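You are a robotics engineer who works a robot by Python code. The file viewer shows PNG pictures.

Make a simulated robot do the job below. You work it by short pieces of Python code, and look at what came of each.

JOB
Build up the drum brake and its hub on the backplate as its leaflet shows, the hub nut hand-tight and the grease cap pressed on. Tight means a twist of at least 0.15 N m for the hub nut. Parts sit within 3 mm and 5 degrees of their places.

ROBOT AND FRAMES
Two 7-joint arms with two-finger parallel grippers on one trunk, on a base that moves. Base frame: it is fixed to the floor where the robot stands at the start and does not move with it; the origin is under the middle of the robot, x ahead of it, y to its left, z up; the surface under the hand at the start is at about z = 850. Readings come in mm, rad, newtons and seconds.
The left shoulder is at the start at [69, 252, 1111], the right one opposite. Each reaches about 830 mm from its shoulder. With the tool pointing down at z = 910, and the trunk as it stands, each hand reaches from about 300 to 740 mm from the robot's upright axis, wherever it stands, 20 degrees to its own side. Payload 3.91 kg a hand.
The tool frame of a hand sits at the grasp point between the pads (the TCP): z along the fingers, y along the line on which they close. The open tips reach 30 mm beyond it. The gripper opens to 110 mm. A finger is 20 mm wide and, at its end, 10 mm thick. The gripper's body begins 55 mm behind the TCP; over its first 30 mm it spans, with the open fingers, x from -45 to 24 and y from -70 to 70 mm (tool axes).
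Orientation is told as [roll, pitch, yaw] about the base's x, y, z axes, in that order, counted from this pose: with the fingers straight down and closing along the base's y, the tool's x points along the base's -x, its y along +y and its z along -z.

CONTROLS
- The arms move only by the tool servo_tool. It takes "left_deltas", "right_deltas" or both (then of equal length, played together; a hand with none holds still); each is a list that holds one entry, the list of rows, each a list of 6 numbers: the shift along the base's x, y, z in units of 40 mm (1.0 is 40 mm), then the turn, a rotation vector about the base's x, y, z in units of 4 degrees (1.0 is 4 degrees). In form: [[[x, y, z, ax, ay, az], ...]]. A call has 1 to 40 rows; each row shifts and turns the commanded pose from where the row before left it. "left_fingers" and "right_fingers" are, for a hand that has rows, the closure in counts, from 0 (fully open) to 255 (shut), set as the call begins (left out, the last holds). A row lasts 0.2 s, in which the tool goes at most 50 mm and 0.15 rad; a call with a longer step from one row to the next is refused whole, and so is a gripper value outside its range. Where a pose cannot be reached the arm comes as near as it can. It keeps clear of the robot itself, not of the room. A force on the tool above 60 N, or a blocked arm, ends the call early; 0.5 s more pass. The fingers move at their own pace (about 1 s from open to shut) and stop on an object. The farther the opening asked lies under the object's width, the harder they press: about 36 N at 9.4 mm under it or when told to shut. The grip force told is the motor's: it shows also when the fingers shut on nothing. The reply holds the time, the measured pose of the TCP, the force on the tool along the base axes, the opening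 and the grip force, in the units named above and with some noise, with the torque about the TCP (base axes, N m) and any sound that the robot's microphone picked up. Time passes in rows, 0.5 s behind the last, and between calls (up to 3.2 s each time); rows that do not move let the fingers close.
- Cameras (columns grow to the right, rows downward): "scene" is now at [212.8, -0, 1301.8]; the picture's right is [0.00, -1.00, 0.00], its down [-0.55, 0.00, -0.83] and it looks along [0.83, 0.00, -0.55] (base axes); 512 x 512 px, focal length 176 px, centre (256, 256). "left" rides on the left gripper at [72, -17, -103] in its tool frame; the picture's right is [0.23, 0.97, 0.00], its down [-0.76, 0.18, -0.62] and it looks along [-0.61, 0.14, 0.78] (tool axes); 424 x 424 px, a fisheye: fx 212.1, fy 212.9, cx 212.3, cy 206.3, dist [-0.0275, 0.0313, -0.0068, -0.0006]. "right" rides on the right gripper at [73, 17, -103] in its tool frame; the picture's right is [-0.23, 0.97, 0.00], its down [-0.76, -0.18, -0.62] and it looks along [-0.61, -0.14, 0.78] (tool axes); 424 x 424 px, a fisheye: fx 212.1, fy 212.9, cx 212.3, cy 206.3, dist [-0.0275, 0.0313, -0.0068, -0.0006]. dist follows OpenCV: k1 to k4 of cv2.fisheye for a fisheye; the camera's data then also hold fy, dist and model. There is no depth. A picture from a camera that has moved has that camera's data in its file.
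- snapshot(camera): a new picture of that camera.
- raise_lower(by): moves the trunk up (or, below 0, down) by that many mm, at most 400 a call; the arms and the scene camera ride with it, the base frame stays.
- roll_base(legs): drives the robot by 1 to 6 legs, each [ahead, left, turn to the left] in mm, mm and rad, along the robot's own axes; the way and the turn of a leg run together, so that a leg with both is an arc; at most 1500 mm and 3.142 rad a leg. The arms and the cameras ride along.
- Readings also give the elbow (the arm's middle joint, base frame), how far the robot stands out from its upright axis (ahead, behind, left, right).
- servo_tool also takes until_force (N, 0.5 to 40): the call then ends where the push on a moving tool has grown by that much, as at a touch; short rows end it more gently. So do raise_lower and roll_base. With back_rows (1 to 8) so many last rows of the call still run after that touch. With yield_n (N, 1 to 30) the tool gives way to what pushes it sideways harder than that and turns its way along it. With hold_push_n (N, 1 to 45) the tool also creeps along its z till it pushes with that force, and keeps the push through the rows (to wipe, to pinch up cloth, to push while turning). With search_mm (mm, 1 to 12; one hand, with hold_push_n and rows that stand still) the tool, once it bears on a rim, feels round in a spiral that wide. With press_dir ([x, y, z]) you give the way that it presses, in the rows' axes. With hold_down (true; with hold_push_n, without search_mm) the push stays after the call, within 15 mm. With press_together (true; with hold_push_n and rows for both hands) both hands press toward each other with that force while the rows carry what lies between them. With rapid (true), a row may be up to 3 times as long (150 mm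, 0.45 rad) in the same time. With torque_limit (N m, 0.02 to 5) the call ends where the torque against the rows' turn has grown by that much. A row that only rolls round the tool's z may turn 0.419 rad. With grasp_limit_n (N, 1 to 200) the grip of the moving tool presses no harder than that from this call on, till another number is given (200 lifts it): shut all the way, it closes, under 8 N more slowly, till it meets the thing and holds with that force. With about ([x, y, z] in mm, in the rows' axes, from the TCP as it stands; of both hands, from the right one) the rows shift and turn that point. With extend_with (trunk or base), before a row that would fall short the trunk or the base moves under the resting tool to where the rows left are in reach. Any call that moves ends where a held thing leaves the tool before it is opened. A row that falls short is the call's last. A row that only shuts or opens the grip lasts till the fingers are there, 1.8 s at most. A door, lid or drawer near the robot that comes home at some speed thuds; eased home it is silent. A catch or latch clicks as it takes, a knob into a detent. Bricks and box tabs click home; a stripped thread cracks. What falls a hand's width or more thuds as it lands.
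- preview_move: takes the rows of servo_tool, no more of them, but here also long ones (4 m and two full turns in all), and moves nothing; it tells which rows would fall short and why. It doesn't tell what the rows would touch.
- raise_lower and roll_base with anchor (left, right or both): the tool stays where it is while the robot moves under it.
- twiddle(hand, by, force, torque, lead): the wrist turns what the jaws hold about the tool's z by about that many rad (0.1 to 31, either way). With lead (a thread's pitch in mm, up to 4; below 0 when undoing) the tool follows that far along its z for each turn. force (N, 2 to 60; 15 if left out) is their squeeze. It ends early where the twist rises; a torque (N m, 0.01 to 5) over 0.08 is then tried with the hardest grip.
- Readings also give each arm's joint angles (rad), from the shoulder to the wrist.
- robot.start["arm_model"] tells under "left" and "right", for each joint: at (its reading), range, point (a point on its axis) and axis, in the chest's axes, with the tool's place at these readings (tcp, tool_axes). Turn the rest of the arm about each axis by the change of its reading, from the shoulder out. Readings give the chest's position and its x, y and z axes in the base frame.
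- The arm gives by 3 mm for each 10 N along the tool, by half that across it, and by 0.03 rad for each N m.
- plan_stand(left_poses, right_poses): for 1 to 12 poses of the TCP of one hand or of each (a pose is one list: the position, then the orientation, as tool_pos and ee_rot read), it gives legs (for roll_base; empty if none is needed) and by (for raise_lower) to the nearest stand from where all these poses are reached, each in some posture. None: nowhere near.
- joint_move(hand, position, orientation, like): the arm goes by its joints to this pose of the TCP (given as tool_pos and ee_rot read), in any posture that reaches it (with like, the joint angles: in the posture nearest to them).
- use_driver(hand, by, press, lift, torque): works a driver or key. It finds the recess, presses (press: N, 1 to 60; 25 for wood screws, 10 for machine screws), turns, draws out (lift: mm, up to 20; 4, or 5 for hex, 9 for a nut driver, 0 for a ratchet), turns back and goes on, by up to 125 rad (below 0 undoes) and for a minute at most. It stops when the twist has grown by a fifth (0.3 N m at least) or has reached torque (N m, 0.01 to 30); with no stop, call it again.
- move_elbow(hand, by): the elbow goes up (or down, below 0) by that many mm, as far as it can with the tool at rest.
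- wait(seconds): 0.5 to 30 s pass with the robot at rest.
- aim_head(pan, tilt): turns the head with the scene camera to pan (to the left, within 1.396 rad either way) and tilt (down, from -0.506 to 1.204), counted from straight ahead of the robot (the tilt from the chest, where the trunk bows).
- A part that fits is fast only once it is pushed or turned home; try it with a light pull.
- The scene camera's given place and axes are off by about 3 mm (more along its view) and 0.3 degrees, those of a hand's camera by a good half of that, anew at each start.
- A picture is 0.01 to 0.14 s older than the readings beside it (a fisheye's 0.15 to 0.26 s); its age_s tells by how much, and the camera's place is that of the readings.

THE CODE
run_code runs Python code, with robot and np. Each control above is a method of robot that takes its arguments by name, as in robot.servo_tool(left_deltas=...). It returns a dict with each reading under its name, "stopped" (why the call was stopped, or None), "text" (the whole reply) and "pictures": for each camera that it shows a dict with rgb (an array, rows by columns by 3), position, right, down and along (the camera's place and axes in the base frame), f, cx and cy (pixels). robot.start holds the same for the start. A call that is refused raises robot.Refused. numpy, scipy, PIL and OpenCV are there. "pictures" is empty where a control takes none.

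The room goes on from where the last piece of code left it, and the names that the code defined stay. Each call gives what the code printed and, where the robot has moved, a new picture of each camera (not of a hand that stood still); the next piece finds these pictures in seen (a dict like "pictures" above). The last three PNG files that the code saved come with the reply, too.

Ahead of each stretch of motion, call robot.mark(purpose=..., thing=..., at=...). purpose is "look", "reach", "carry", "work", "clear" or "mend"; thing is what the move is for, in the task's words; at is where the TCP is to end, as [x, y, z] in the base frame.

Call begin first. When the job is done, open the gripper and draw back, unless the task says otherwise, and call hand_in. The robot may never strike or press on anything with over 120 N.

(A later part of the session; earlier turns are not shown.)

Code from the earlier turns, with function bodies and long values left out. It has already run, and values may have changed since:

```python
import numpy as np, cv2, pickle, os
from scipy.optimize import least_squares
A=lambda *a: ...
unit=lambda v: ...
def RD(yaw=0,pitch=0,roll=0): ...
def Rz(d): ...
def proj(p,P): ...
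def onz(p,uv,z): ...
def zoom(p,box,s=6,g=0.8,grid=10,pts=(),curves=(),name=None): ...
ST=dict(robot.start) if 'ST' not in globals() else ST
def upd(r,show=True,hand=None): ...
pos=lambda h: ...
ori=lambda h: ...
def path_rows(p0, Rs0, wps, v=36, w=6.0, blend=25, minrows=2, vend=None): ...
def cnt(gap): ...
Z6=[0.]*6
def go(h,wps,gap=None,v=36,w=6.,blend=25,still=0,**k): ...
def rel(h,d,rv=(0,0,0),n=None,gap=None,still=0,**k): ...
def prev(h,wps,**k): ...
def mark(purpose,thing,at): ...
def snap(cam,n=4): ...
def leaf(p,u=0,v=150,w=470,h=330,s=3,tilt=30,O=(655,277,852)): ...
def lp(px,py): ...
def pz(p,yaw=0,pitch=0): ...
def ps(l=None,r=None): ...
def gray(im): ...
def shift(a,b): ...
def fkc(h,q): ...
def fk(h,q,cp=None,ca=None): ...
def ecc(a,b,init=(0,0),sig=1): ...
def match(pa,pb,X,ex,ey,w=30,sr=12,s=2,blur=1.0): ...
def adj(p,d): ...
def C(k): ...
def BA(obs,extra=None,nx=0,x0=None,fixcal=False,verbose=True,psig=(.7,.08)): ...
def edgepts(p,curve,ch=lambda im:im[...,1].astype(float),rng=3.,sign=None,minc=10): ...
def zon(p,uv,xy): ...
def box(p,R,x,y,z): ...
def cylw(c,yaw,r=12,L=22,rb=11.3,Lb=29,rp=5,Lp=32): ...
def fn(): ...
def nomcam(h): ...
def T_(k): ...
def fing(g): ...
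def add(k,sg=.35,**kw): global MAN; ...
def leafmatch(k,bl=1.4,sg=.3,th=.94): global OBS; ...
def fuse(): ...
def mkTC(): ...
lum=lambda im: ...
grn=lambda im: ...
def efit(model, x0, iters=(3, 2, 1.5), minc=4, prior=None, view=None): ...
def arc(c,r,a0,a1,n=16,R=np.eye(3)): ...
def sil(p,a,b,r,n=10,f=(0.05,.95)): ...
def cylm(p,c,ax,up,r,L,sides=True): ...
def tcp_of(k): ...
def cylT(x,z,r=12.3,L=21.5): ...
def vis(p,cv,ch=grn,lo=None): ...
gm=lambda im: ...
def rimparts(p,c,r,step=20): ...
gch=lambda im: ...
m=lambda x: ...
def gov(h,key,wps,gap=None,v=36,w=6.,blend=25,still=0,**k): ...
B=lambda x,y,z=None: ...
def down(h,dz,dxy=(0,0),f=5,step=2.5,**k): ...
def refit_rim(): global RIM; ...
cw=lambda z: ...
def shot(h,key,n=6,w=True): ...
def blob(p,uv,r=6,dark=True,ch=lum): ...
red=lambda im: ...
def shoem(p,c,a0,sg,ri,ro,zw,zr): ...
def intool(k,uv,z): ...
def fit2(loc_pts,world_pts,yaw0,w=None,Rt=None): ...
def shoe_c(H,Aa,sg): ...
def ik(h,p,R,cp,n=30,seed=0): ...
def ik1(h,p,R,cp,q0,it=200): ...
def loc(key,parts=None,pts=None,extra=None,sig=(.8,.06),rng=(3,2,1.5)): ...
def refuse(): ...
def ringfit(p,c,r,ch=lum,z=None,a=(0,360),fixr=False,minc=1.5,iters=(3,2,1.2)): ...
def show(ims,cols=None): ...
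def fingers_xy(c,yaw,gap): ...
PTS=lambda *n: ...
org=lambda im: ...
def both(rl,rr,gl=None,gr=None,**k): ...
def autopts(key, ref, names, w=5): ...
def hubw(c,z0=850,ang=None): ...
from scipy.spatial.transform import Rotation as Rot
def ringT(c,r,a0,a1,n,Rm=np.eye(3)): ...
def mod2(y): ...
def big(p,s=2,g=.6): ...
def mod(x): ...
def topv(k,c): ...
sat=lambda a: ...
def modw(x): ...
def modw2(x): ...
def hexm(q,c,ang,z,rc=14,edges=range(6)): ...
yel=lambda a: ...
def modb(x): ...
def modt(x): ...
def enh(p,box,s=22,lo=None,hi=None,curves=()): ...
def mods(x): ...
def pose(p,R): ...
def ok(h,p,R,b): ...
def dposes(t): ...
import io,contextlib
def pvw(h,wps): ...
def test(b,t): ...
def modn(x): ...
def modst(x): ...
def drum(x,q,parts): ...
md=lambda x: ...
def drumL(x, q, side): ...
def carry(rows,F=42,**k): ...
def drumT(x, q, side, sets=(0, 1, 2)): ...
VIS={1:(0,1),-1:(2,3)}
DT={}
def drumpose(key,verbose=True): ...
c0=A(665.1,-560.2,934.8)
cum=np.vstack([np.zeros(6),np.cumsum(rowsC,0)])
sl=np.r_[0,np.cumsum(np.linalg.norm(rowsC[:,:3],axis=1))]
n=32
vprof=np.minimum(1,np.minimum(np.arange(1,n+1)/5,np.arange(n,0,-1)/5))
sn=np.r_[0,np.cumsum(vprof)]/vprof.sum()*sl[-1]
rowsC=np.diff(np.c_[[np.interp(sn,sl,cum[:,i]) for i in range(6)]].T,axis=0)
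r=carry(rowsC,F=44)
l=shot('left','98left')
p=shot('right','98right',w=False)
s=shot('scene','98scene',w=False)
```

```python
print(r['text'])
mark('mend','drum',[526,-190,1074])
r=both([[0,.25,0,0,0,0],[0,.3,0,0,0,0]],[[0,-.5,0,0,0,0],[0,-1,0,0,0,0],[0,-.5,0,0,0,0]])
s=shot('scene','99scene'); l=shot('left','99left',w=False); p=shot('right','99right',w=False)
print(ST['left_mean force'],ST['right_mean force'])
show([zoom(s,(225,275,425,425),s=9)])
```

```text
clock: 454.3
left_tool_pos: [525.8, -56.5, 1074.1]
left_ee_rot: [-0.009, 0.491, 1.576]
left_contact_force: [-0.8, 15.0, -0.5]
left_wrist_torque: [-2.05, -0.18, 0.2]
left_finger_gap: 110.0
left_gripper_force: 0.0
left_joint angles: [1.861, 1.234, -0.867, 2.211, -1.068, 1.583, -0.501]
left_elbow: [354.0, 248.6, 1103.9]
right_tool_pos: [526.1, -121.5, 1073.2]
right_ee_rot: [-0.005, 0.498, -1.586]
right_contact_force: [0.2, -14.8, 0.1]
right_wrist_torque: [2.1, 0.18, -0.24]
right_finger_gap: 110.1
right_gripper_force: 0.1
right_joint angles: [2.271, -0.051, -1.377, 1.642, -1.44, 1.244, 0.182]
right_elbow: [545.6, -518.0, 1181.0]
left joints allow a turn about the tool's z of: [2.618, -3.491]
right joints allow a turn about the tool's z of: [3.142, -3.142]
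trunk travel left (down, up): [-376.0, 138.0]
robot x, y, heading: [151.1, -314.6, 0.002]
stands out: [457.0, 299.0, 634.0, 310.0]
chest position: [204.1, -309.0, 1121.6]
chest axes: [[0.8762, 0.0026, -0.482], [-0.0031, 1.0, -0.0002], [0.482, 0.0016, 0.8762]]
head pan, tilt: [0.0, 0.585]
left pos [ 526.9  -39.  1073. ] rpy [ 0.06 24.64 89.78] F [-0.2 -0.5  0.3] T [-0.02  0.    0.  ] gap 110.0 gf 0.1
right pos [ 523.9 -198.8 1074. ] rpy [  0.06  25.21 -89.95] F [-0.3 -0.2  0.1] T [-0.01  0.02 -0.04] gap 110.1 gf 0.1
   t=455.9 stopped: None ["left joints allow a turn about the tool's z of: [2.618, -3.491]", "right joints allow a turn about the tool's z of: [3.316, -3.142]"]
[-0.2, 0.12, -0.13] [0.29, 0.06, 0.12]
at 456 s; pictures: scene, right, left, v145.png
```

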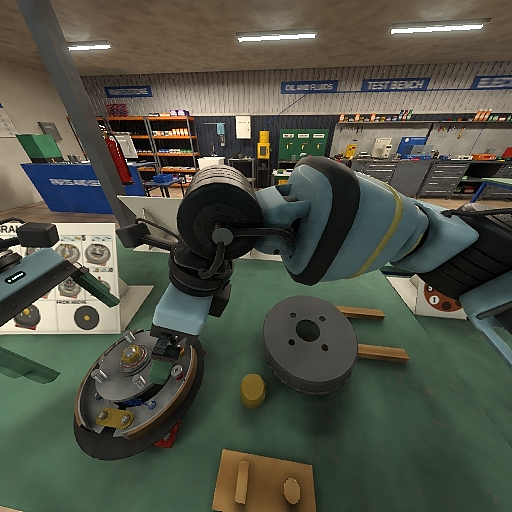

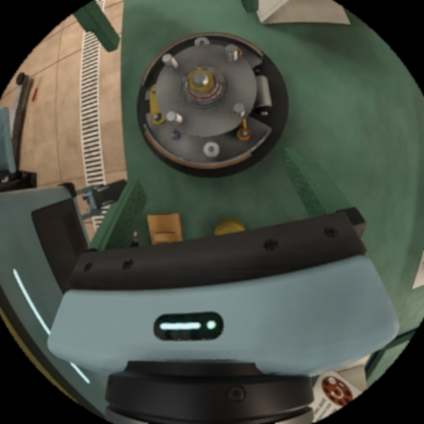

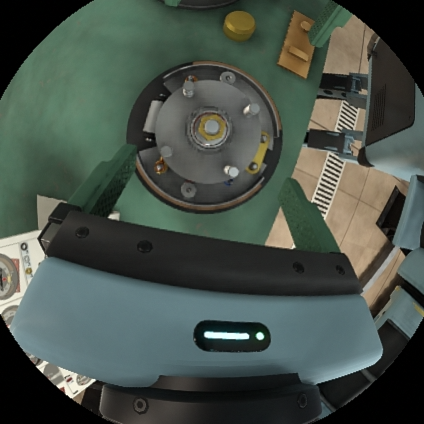

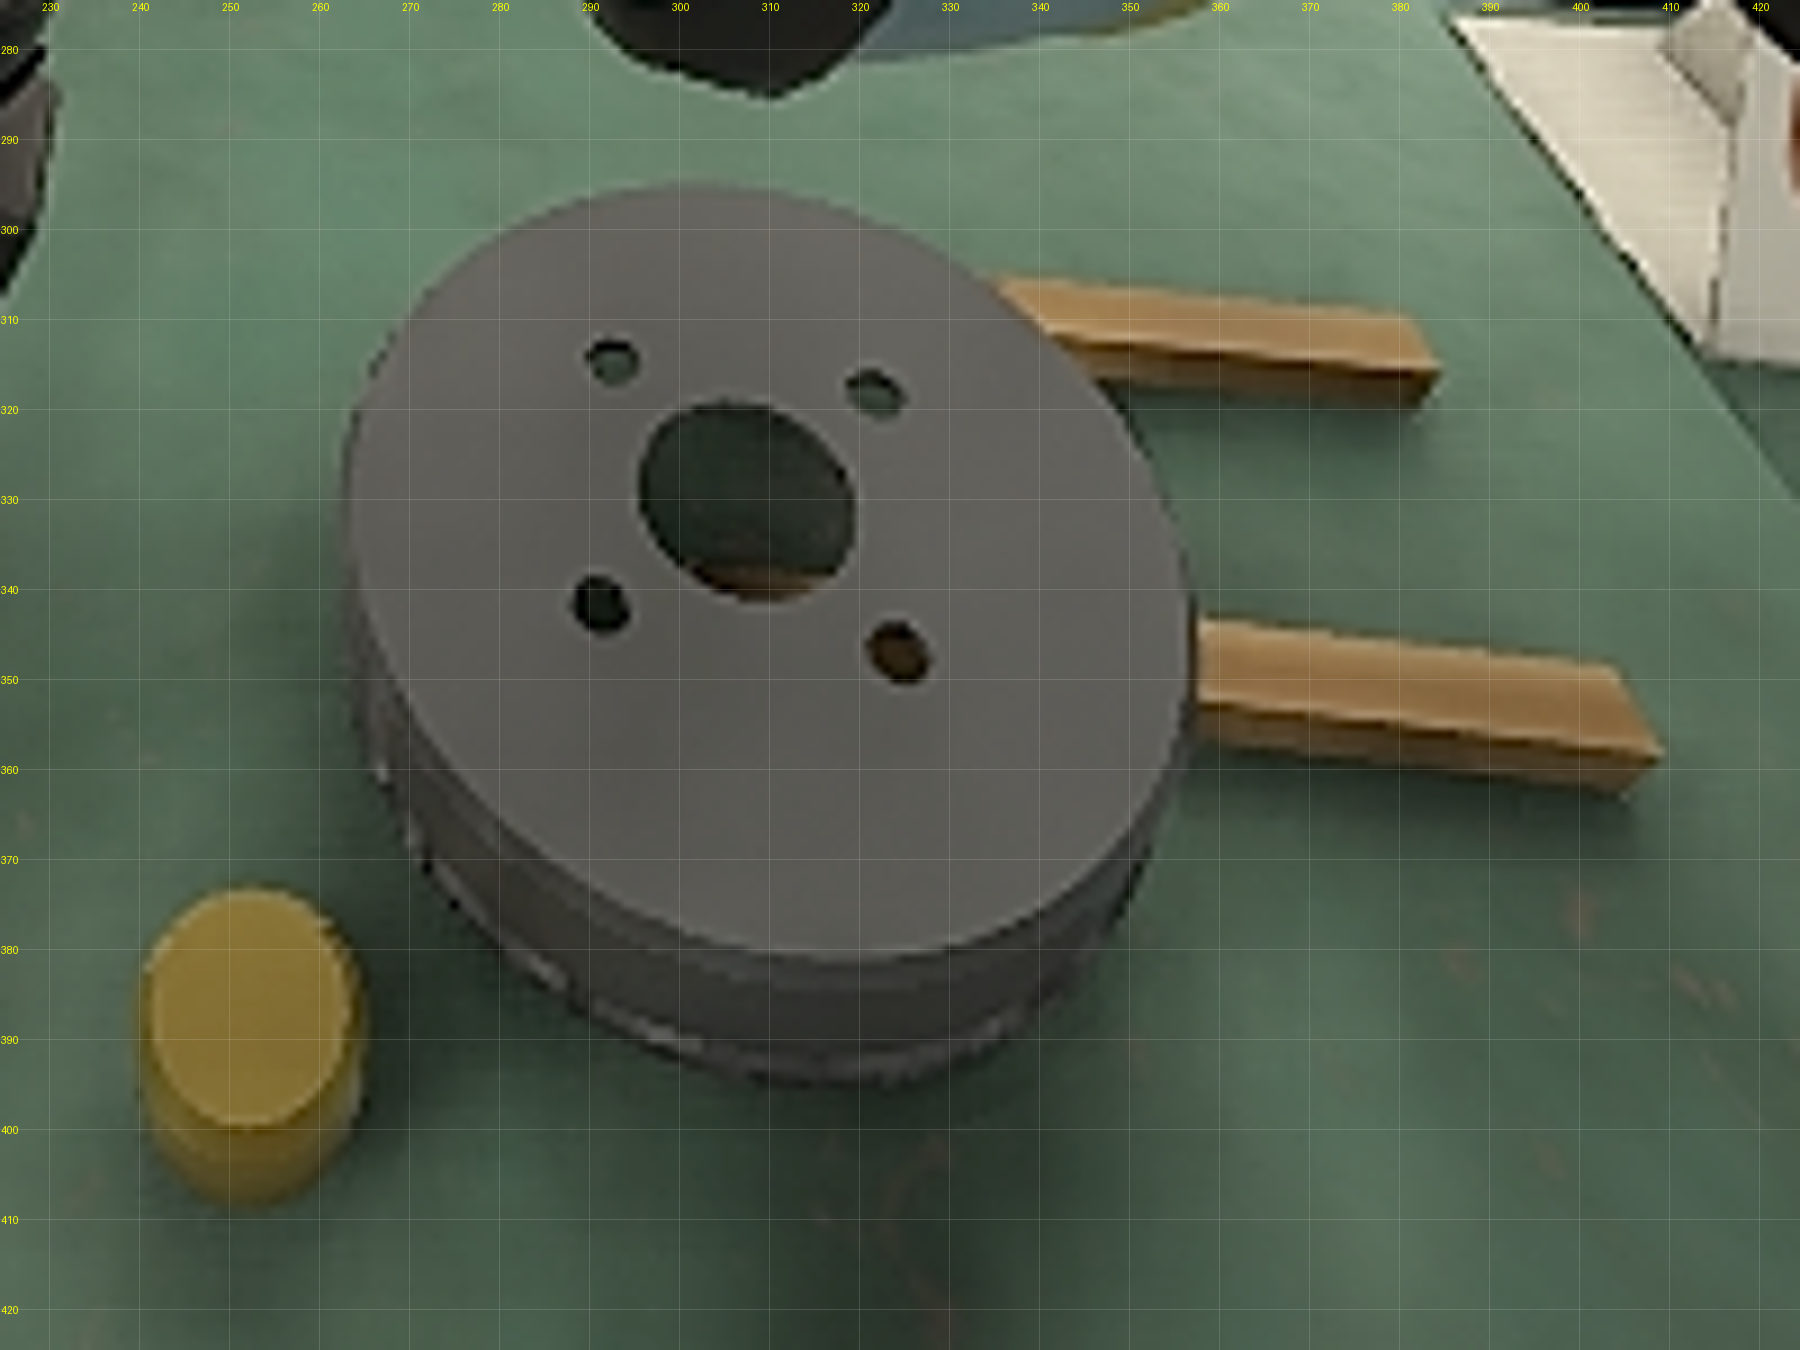

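```python
s=C('99scene')
uvh=np.array([(292.6,314.7),(291.3,341.7),(324.4,347.0),(321.7,318.2)])
def holesW(x):
    Rm=Rot.from_rotvec(np.radians([x[3],x[4],0])).as_matrix()
    return np.array([A(x[:3])+Rm@(50*A(np.cos(np.radians(x[5]+90*k)),np.sin(np.radians(x[5]+90*k)),0)) for k in range(4)])
x0=least_squares(lambda x:np.r_[(proj(s,holesW(x))-uvh).ravel(),(x[2]-922)*.05,x[3]*.01,x[4]*.01],[600,-440,922,-6,0,35]).x; print(x0)
def drumS(x,q,rim=((0,360),),hs=range(4)):
    c=A(x[:3]); Rm=Rot.from_rotvec(np.radians([x[3],x[4],0])).as_matrix(); o=[]
    for k,h in enumerate(holesW(x)):
        if k in hs: o.append((q,ringT(h,7.1,0,360,16,Rm),lum,0))
    o.append((q,ringT(c,27.5,0,360,30,Rm),lum,0))
    o.append((q,ringT(c,104,110,235,30,Rm),lum,0))
    o.append((q,ringT(c,104.2,-10,75,24,Rm),gm,0))
    return o
xs=efit(lambda x:drumS(x,s),x0,minc=1.2,iters=(4,3,2,1.5))
Rm=Rot.from_rotvec(np.radians([xs[3],xs[4],0])).as_matrix()
bot=ringT(xs[:3]-Rm@A(0,0,60),110,0,360,73,Rm); print('bottom ring z',bot[:,2].min(),bot[:,2].max(),bot[bot[:,2].argmin()])
print('battens',[onz(s,u,870) for u in [(384.7,315.8),(380.8,309.7),(409.3,358),(403.8,348.6)]],[onz(C('88scene'),u,870) for u in [(297.8,302.5),(297,308.5),(300.4,337.5),(299.8,346.3)]])
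print(onz(s,(382,319.8),850),onz(s,(404.5,363),850))
show([zoom(s,(225,275,425,425),s=9,curves=[m[1] for m in drumS(xs,s)]+[bot])])
```

```text
[ 614.83 -434.56  922.74   -5.37   -3.77   32.93]
fit [ 613.67 -434.    924.29   -4.73   -3.36   32.92] rms 0.19 n [16, 16, 16, 16, 30, 30, 24]
bottom ring z 853.4773185953234 875.7137856424429 [ 554.41 -349.3   853.48]
battens [array([ 693.8 , -688.65,  870.  ]), array([ 715.73, -690.28,  870.  ]), array([ 575.38, -674.24,  870.  ]), array([ 597.65, -676.9 ,  870.  ])] [array([ 746.87, -447.15,  870.  ]), array([ 723.08, -439.9 ,  870.  ]), array([ 628.3 , -430.16,  870.  ]), array([ 604.75, -423.62,  870.  ])]
[ 694.88 -689.44  850.  ] [ 573.58 -671.08  850.  ]
at 456 s; pictures: v146.png
```

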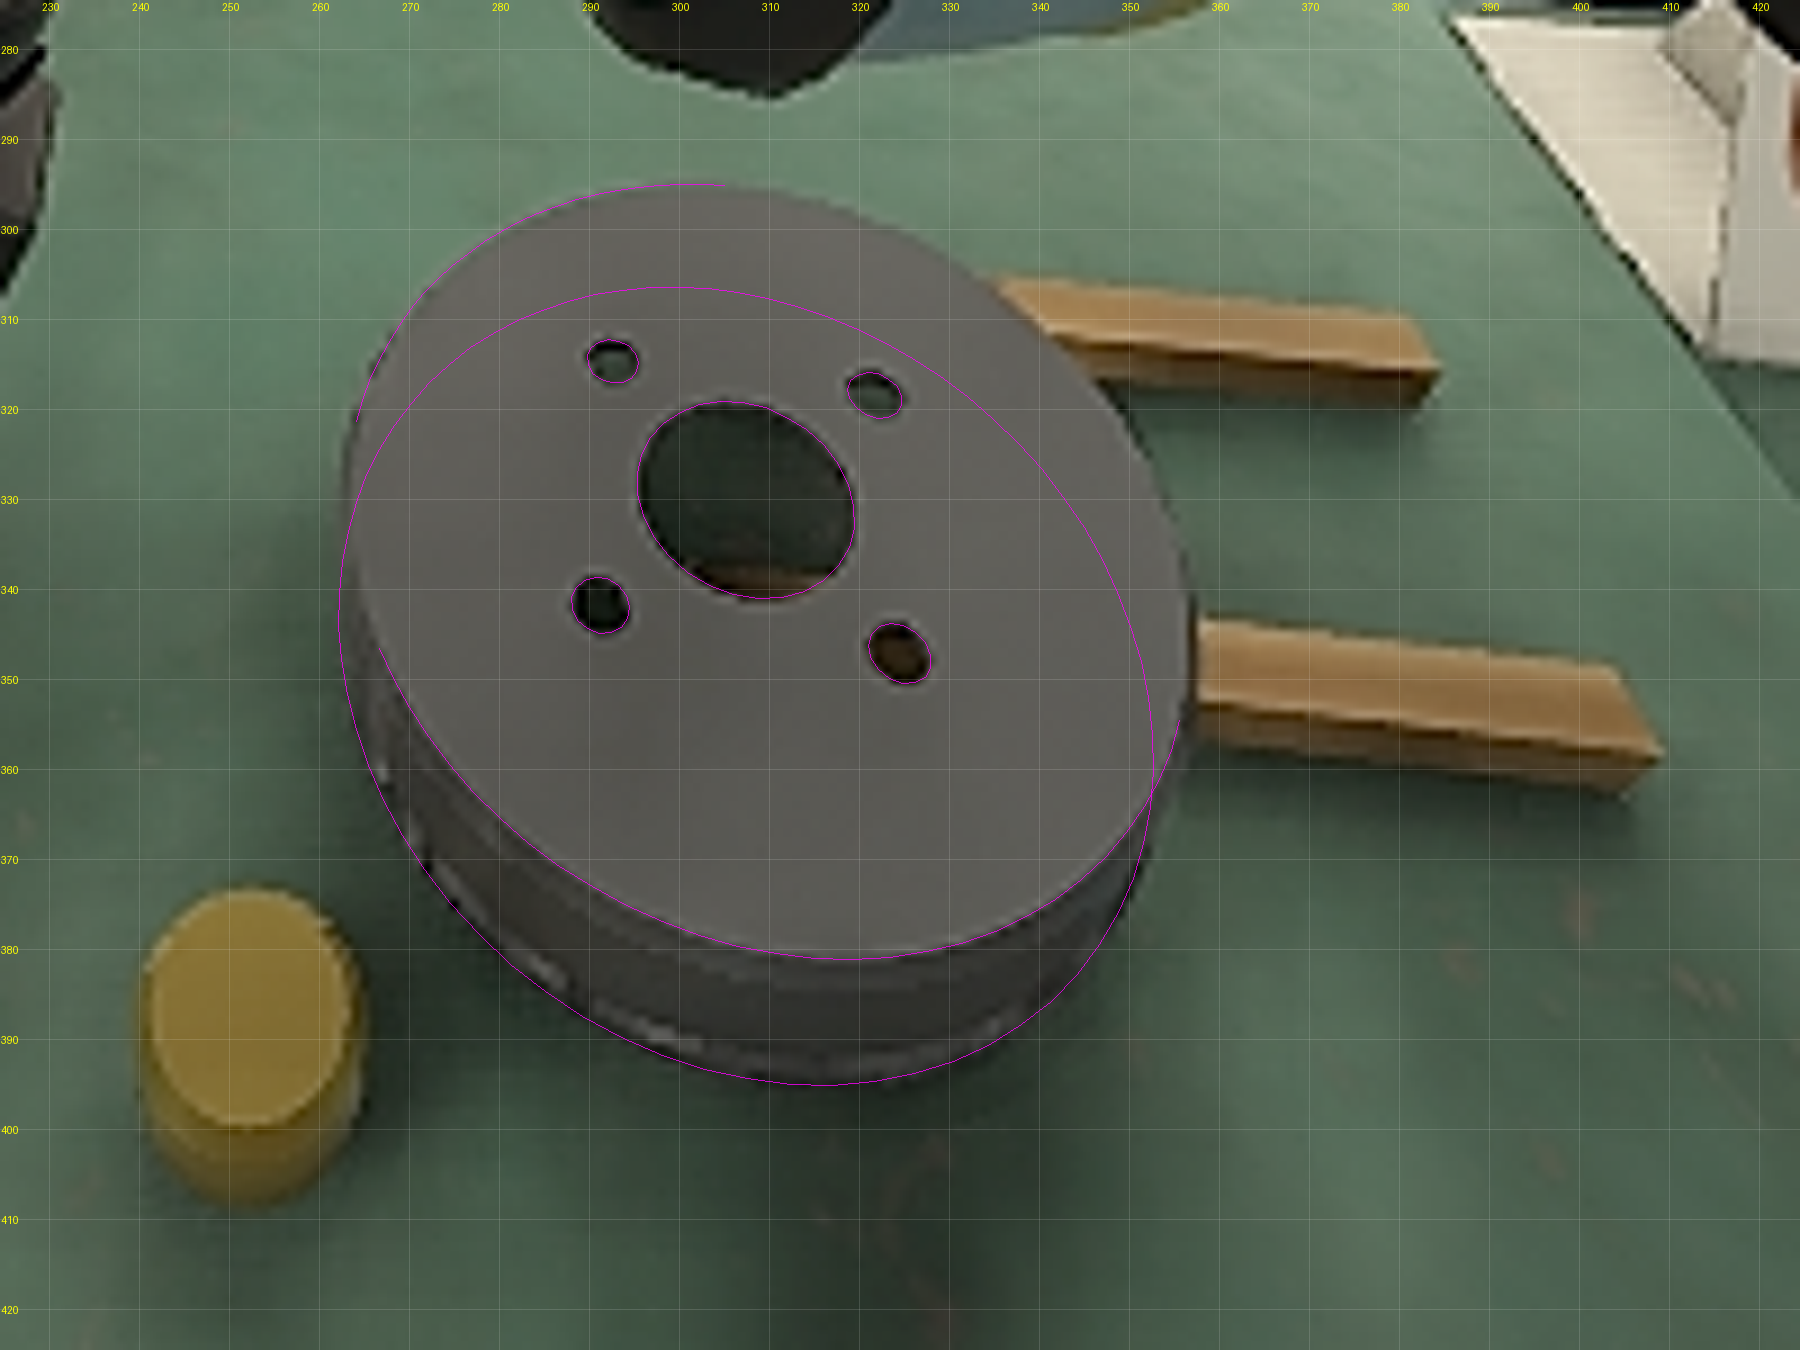

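```python
def grip(x,ang,side,d,dz,t):
    Rm=Rot.from_rotvec(np.radians([x[3],x[4],0])).as_matrix(); a=ang if side>0 else ang-180
    return A(x[:3])+Rm@Rz(a)@A(d,0,dz), Rm@RD(a,t)
xs0=xs.copy(); xs0[2]-=1.3
gl=grip(xs0,77.5,1,113.8+12,42,25); gr=grip(xs0,77.5,-1,113.8+12,42,25); print(gl[0],gr[0])
wl=[(A(590,-215,1055),RD(83,25)),gl]; wr=[(A(570,-500,1030),RD(-98,25)),gr]
rl=path_rows(pos('left'),ori('left'),wl,26,6,50); rr=path_rows(pos('right'),ori('right'),wr,33,6,50); print(len(rl),len(rr))
n=max(len(rl),len(rr)); pad=lambda r_,n:[list(map(float,q)) for q in r_]+[Z6]*(n-len(r_))
print(robot.preview_move(left_deltas=[pad(rl,n)],right_deltas=[pad(rr,n)])['text'])
```

```text
[ 638.69 -308.08  956.25] [ 583.73 -553.01  973.3 ]
15 14
every row is in reach
at 456 s; pictures: scene
```

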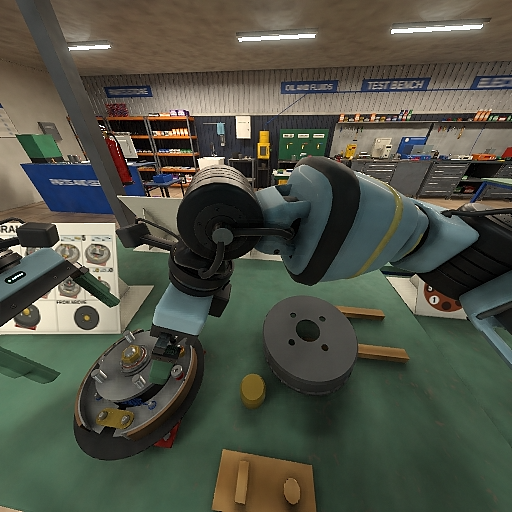

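```python
mark('mend','drum',[637,-323,905])
r=both(rl,rr)
l=shot('left','100left'); p=shot('right','100right',w=False); s=shot('scene','100scene',w=False)
def drumT(x,q,side):
    c=A(x[:3]); Rm=Rot.from_rotvec(np.radians([x[3],x[4],0])).as_matrix(); o=[]
    v=q['position']-c; a0=np.degrees(np.arctan2(v[1],v[0]))
    for k,h in enumerate(holesW(x)):
        v=q['position']-h; av=np.degrees(np.arctan2(v[1],v[0]))
        if k in VIS[side]: o.append((q,ringT(h,7.2,av-100,av+100,12,Rm),lum,0))
    o.append((q,ringT(c,27.6,a0-80,a0+80,30,Rm),lum,0))
    o+=[(q,ringT(c-Rm@A(0,0,4),107.15,a0+b0,a0+b0+35,14,Rm),gm,0) for b0 in (-80,45)]
    return o
XD={}
for h,side in (('left',1),('right',-1)):
    q=C('100'+h); XD[h]=efit(lambda x:drumT(x,q,side),xs0,minc=1.2,iters=(6,3,2,1.5))
show([zoom(C('100left'),(85,0,365,220),s=3.5,curves=[m[1] for m in drumT(XD['left'],C('100left'),1)]) if False else zoom(C('100left'),(95,0,340,220),s=4,curves=[m[1] for m in drumT(XD['left'],C('100left'),1)]),zoom(C('100right'),(75,0,320,220),s=4,curves=[m[1] for m in drumT(XD['right'],C('100right'),-1)])])
```

```text
left pos [ 636.9 -307.8  955.6] rpy [-4.81 29.11 75.17] F [ 0.7  0.1 -1. ] T [-0.01 -0.01 -0.02] gap 110.0 gf 0.0
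right pos [ 585.  -552.2  971.5] rpy [   4.76   20.74 -100.73] F [ 0.7 -0.1 -0.6] T [0.   0.02 0.02] gap 110.1 gf 0.1
   t=459.8 stopped: None ["left joints allow a turn about the tool's z of: [2.443, -3.491]", "right joints allow a turn about the tool's z of: [3.316, -2.618]"]
fit [ 613.48 -434.33  922.13   -4.     -4.35   32.88] rms 0.17 n [12, 12, 30, 14, 14]
fit [ 614.13 -434.82  923.75   -5.26   -4.22   32.64] rms 0.33 n [12, 12, 30, 14, 6]
at 460 s; pictures: scene, right, left, v147.png
```

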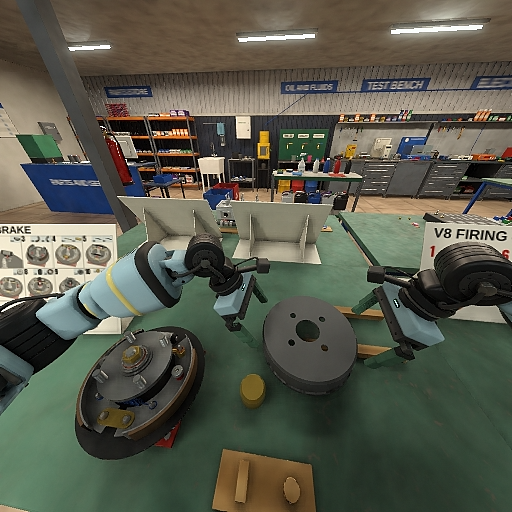

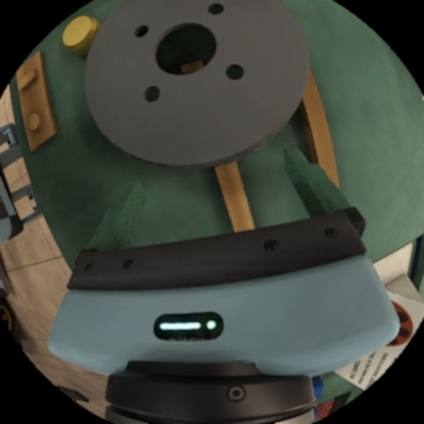

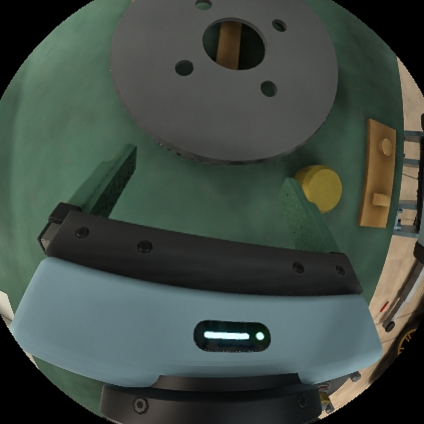

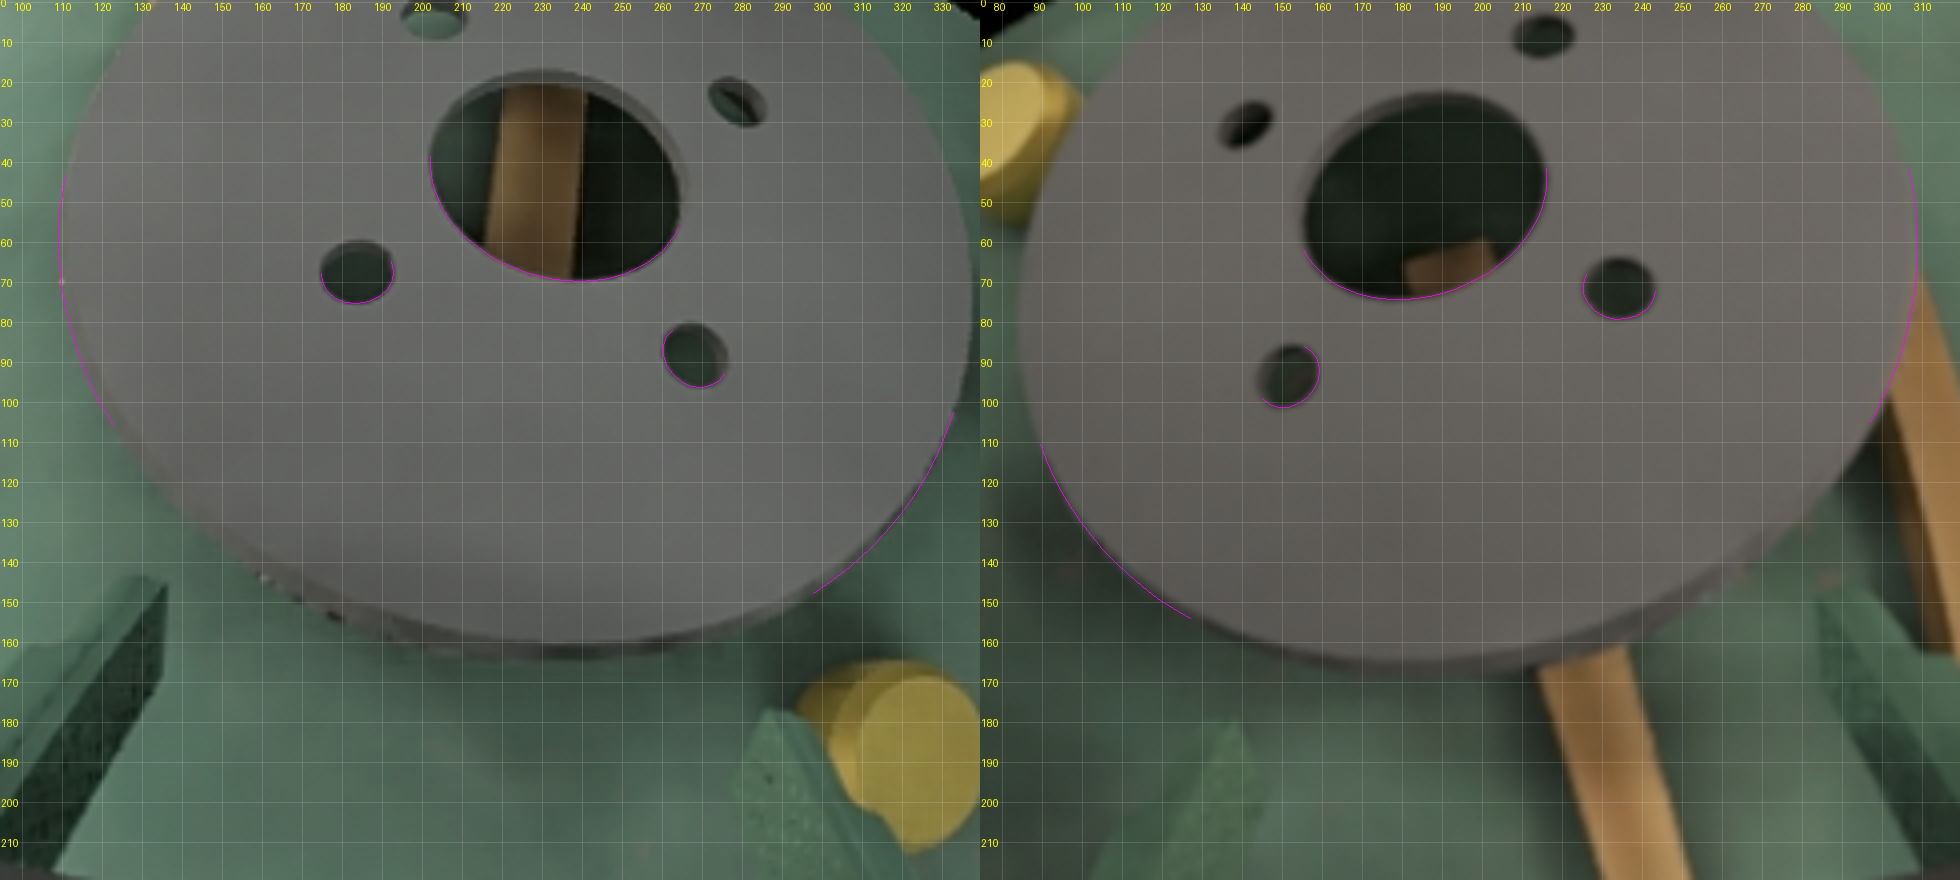

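```python
def joint(key,x0,iters=(6,3,2,1.5)):
    ql,qr=C(key+'left'),C(key+'right')
    def md(x):
        a=np.r_[x[:3]+x[6:9],x[3:6]]; b=np.r_[x[:3]-x[6:9],x[3:6]]
        return drumT(a,ql,1)+drumT(b,qr,-1)
    with contextlib.redirect_stdout(io.StringIO()) as f:
        x=efit(md,np.r_[x0[:6],0,0,0],minc=1.2,iters=iters,prior=[99,99,99,99,99,99,.25,.25,.15])
    print(key,f.getvalue().strip()); return x
xj=joint('100',xs0)
T,R=tcp_of('100left'); a=np.r_[xj[:3]+xj[6:9],xj[3:6]]; rl=path_rows(T,R,[grip(a,77.5,1,113.8+7,14,25),grip(a,77.5,1,113.8+2.2,-10,25)],18,6,10)
T,R=tcp_of('100right'); a=np.r_[xj[:3]-xj[6:9],xj[3:6]]; rr=path_rows(T,R,[grip(a,77.5,-1,113.8+7,14,25),grip(a,77.5,-1,113.8+2.2,-10,25)],18,6,10)
r=both(rl,rr)
l=shot('left','101left'); p=shot('right','101right',w=False)
xj=joint('101',xj)
def tipsrel(key,x,s=0):
    Rm=Rot.from_rotvec(np.radians([x[3],x[4],0])).as_matrix()
    for h,side in (('left',1),('right',-1)):
        T,R=tcp_of(key+h); c=x[:3]+side*x[6:9]; g=ST[h+'_finger_gap']/2
        v=[Rm.T@(T+R@A(10,sg*g,30-s)-c) for sg in (side*-1,side)]
        print('  ',h,'far/near tip r',[round(float(np.hypot(*q[:2])),1) for q in v],'below top',[round(float(q[2]),1) for q in v],'lowest z',[round(float((T+R@A(-10,sg*g,30))[2]),1) for sg in (-side,side)])
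tipsrel('101',xj)
```

```text
100 fit [ 613.78 -434.46  923.31   -5.08   -4.11   32.77   -0.33    0.3    -0.35] rms 0.27 n [12, 12, 30, 14, 14, 12, 12, 30, 14, 6]
left pos [ 641.3 -322.6  903.6] rpy [-5.61 28.88 75.06] F [-0.4  0.  -0.2] T [0. 0. 0.] gap 110.0 gf 0.1
right pos [ 588.9 -548.4  922.6] rpy [   5.21   20.8  -100.55] F [0.6 0.5 0.5] T [-0.03 -0.01 -0.02] gap 110.1 gf 0.1
   t=461.6 stopped: None ["left joints allow a turn about the tool's z of: [2.443, -3.84]", "right joints allow a turn about the tool's z of: [3.316, -2.618]"]
101 fit [ 614.25 -434.62  922.78   -5.24   -3.83   32.76   -0.49    0.17   -0.51] rms 0.30 n [12, 12, 29, 14, 14, 12, 12, 29, 13, 10]
   left far/near tip r [109.9, 109.2] below top [-32.2, -32.4] lowest z [878.2, 868.7]
   right far/near tip r [109.0, 109.5] below top [-32.8, -32.9] lowest z [895.3, 885.8]
at 462 s; pictures: scene, right, left
```

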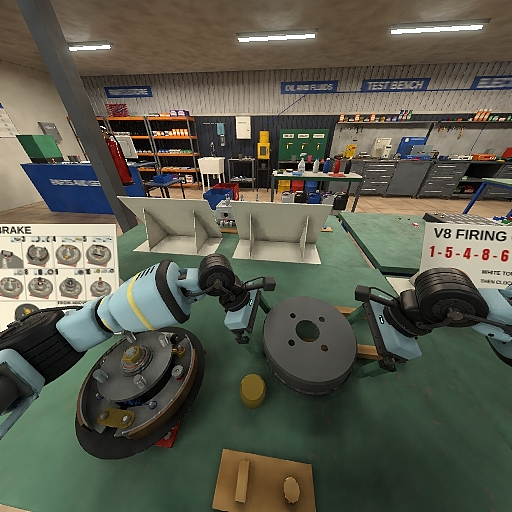

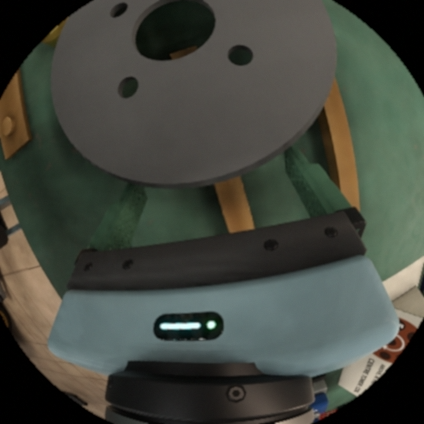

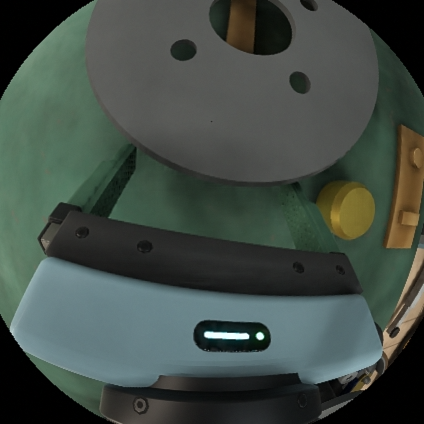

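```python
def loads():
    u=unit(pos('left')-pos('right')); u[2]=0; u=unit(u); w=np.cross(u,[0,0,1])  # w: ahead
    for h,side in (('left',1),('right',-1)):
        F=A(ST[h+'_mean force']); Tq=A(ST[h+'_wrist_torque'])*1000; R=ori(h); r0=R@A(10,0,30-SS_); Tc=Tq-np.cross(r0,F); g=ST[h+'_finger_gap']/2
        Fu=F@u*side; dF=Tc[2]/g*side*np.cross(w,u)[2]; dZ=(Tc@u)/g*(np.cross(w,[0,0,1])@u)
        print('  ',h,'press %.1f shear %.1f down %.1f | far/near press %.1f %.1f down %.1f %.1f'%(Fu,F@w,-F[2],(Fu+dF)/2,(Fu-dF)/2,-(F[2]+dZ)/2,-(F[2]-dZ)/2))
SS_=0
r=carry([Z6]*5,F=45)
upd(robot.wait(seconds=0.5),False); loads()
```

```text
left pos [ 641.  -323.3  905.4] rpy [-5.33 26.01 75.29] F [ 1.4 42.1 -1.6] T [ 0.98 -0.24 -0.39] gap 110.1 gf 0.3
right pos [ 589.8 -545.7  923.8] rpy [   4.98   18.22 -101.24] F [-12.8 -46.9   6.7] T [-1.04  0.37  0.1 ] gap 110.2 gf 0.3
   t=463.2 stopped: None ["left joints allow a turn about the tool's z of: [2.443, -3.84]", "right joints allow a turn about the tool's z of: [3.316, -2.618]"]
   left press 40.7 shear -8.1 down 1.5 | far/near press 17.5 23.1 down -0.8 2.3
   right press 48.1 shear -2.3 down -7.1 | far/near press 22.7 25.4 down -2.8 -4.2
at 464 s; pictures: scene, left
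```

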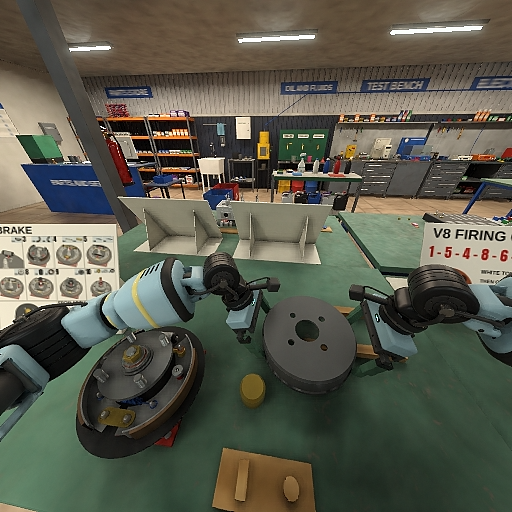

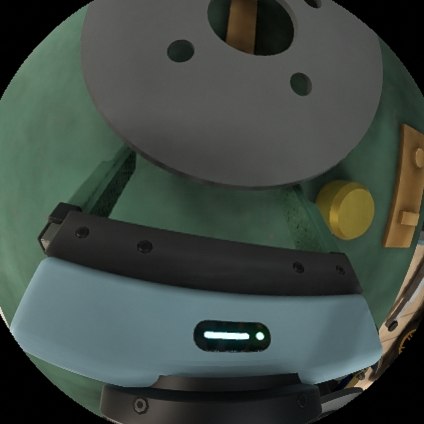

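```python
rows=[[0,0,d/40,0,0,0] for d in (2,3,3,3)]+[[0,0,13/40/8,5.7/4/8,3.3/4/8,0]]*8
r=carry(rows,F=45)
l=shot('left','102left'); p=shot('right','102right',w=False); loads()
def guess(key,ref,xr):
    # drum pose carried along with the two hands since picture ref
    out=[]
    Mr=Rot.from_rotvec(np.radians([xr[3],xr[4],0])).as_matrix()@Rz(xr[5])
    P_=lambda k:np.array([tcp_of(k+h)[0]+tcp_of(k+h)[1]@A(10,sg*55,30) for h in('left','right') for sg in(1,-1)])
    a,b=P_(ref),P_(key); Rr_,_=Rot.align_vectors(b-b.mean(0),a-a.mean(0)); Rr_=Rr_.as_matrix()
    c=b.mean(0)+Rr_@(xr[:3]-a.mean(0)); M=Rr_@Mr; n=M[:,2]
    return np.r_[c,np.degrees(-n[1]),np.degrees(n[0]),np.degrees(np.arctan2(M[1,0],M[0,0]))]
xj2=joint('102',guess('102','101',xj)); tipsrel('102',xj2)
```

```text
left pos [ 644.5 -323.9  926.8] rpy [ 0.46 20.   78.04] F [  8.   44.1 -16.9] T [ 1.47 -0.01 -0.41] gap 110.1 gf 0.2
right pos [ 594.9 -544.8  926.6] rpy [   0.63   21.83 -102.85] F [ -7.7 -43.5 -15.3] T [-1.42  0.04 -0.09] gap 110.2 gf 0.2
   t=466.6 stopped: None ["left joints allow a turn about the tool's z of: [2.443, -3.491]", "right joints allow a turn about the tool's z of: [3.316, -2.618]"]
   left press 44.5 shear -2.3 down 16.6 | far/near press 18.6 25.9 down 10.7 5.9
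   right press 44.6 shear 2.4 down 15.1 | far/near press 22.1 22.5 down 5.7 9.4
102 fit [ 619.9  -434.65  932.41    1.33    0.46   33.05    0.05    0.24   -0.06] rms 0.27 n [12, 12, 30, 13, 10, 12, 12, 30, 14, 11]
   left far/near tip r [108.6, 108.9] below top [-31.9, -32.6] lowest z [894.9, 895.5]
   right far/near tip r [108.8, 108.7] below top [-27.1, -29.6] lowest z [895.3, 894.2]
at 467 s; pictures: scene, right, left
```

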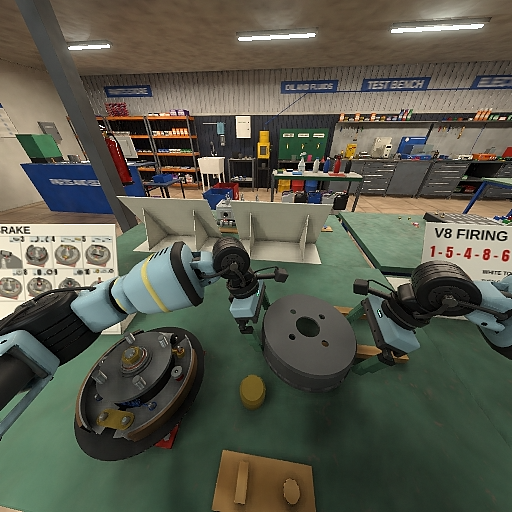

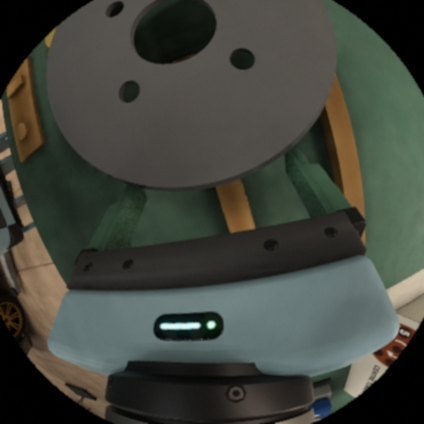

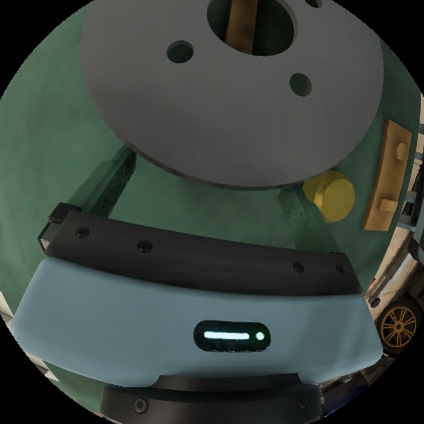

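```python
wts=np.array([.5,1,1.3,1.3,1.3,1.3,1,.5]); wts=wts/wts.sum()
r=carry([[10/40*w_,-55/40*w_,3/40*w_,0,0,3/4*w_] for w_ in wts],F=45)
l=shot('left','103left'); p=shot('right','103right',w=False); loads()
xj3=joint('103',guess('103','102',xj2)); tipsrel('103',xj3)
```

```text
left pos [ 649.7 -378.2  930.5] rpy [ 0.46 19.88 81.13] F [  4.3  40.5 -16.5] T [ 1.36 -0.01 -0.4 ] gap 110.1 gf 0.2
right pos [ 610.  -603.2  929.6] rpy [   0.52   21.94 -100.32] F [ -4.1 -41.1 -15.6] T [-1.36 -0.01 -0.17] gap 110.2 gf 0.1
   t=469.2 stopped: None ["left joints allow a turn about the tool's z of: [2.443, -3.665]", "right joints allow a turn about the tool's z of: [3.665, -2.269]"]
   left press 42.5 shear -3.1 down 16.9 | far/near press 18.0 24.5 down 10.1 6.8
   right press 42.5 shear 2.5 down 16.3 | far/near press 22.4 20.1 down 6.5 9.8
103 fit [ 631.32 -491.59  933.76    1.8     0.76   36.15    0.55   -0.14    0.15] rms 0.23 n [12, 12, 30, 14, 14, 12, 12, 30, 14, 14]
   left far/near tip r [108.7, 108.9] below top [-30.7, -31.8] lowest z [898.2, 899.1]
   right far/near tip r [108.5, 108.6] below top [-24.4, -27.5] lowest z [898.0, 897.0]
at 470 s; pictures: scene, right, left
```

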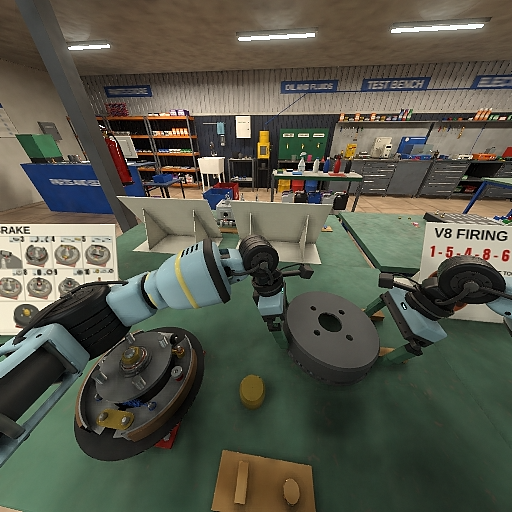

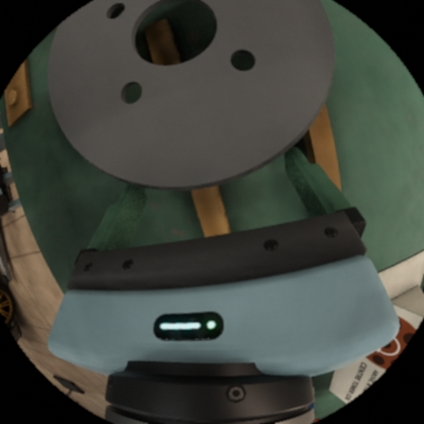

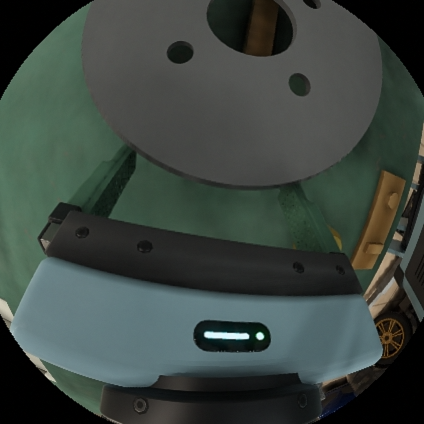

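```python
wts=np.array([.6,1.1,1.3,1.3,1.3,1,.5]); wts=wts/wts.sum()
r=carry([[3.5/40*w_,-48/40*w_,0,0,0,2.3/4*w_] for w_ in wts]+[[0,0,-d/40,0,0,0] for d in (3,4,4,4)],F=45)
l=shot('left','104left'); p=shot('right','104right',w=False); s=shot('scene','104scene',w=False); loads()
xj4=joint('104',guess('104','103',xj3)); tipsrel('104',xj4)
show([big(l),big(p)])
```

```text
left pos [ 649.3 -426.3  926. ] rpy [-0.86 20.4  82.45] F [ 4.2 45.   1.1] T [ 1.09 -0.25 -0.53] gap 110.1 gf 0.0
right pos [ 616.7 -651.9  928.5] rpy [  1.38  23.61 -98.26] F [ -4.  -45.7  12.7] T [-0.83 -0.04 -0.24] gap 110.2 gf 0.8
   t=472.2 stopped: None ["left joints allow a turn about the tool's z of: [2.618, -3.491]", "right joints allow a turn about the tool's z of: [3.84, -2.094]"]
   left press 45.9 shear -1.7 down -1.0 | far/near press 18.3 27.6 down -1.0 0.0
   right press 45.6 shear 2.2 down -11.0 | far/near press 24.1 21.5 down -4.1 -6.9
104 fit [ 634.61 -537.75  931.05    0.18    0.13   37.96    0.14   -0.08    0.29] rms 0.29 n [12, 12, 30, 14, 14, 12, 12, 30, 14, 14]
   left far/near tip r [108.7, 108.8] below top [-29.8, -31.8] lowest z [894.6, 892.9]
   right far/near tip r [108.6, 108.6] below top [-25.7, -26.8] lowest z [896.6, 895.8]
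at 473 s; pictures: scene, right, left, v148.png
```

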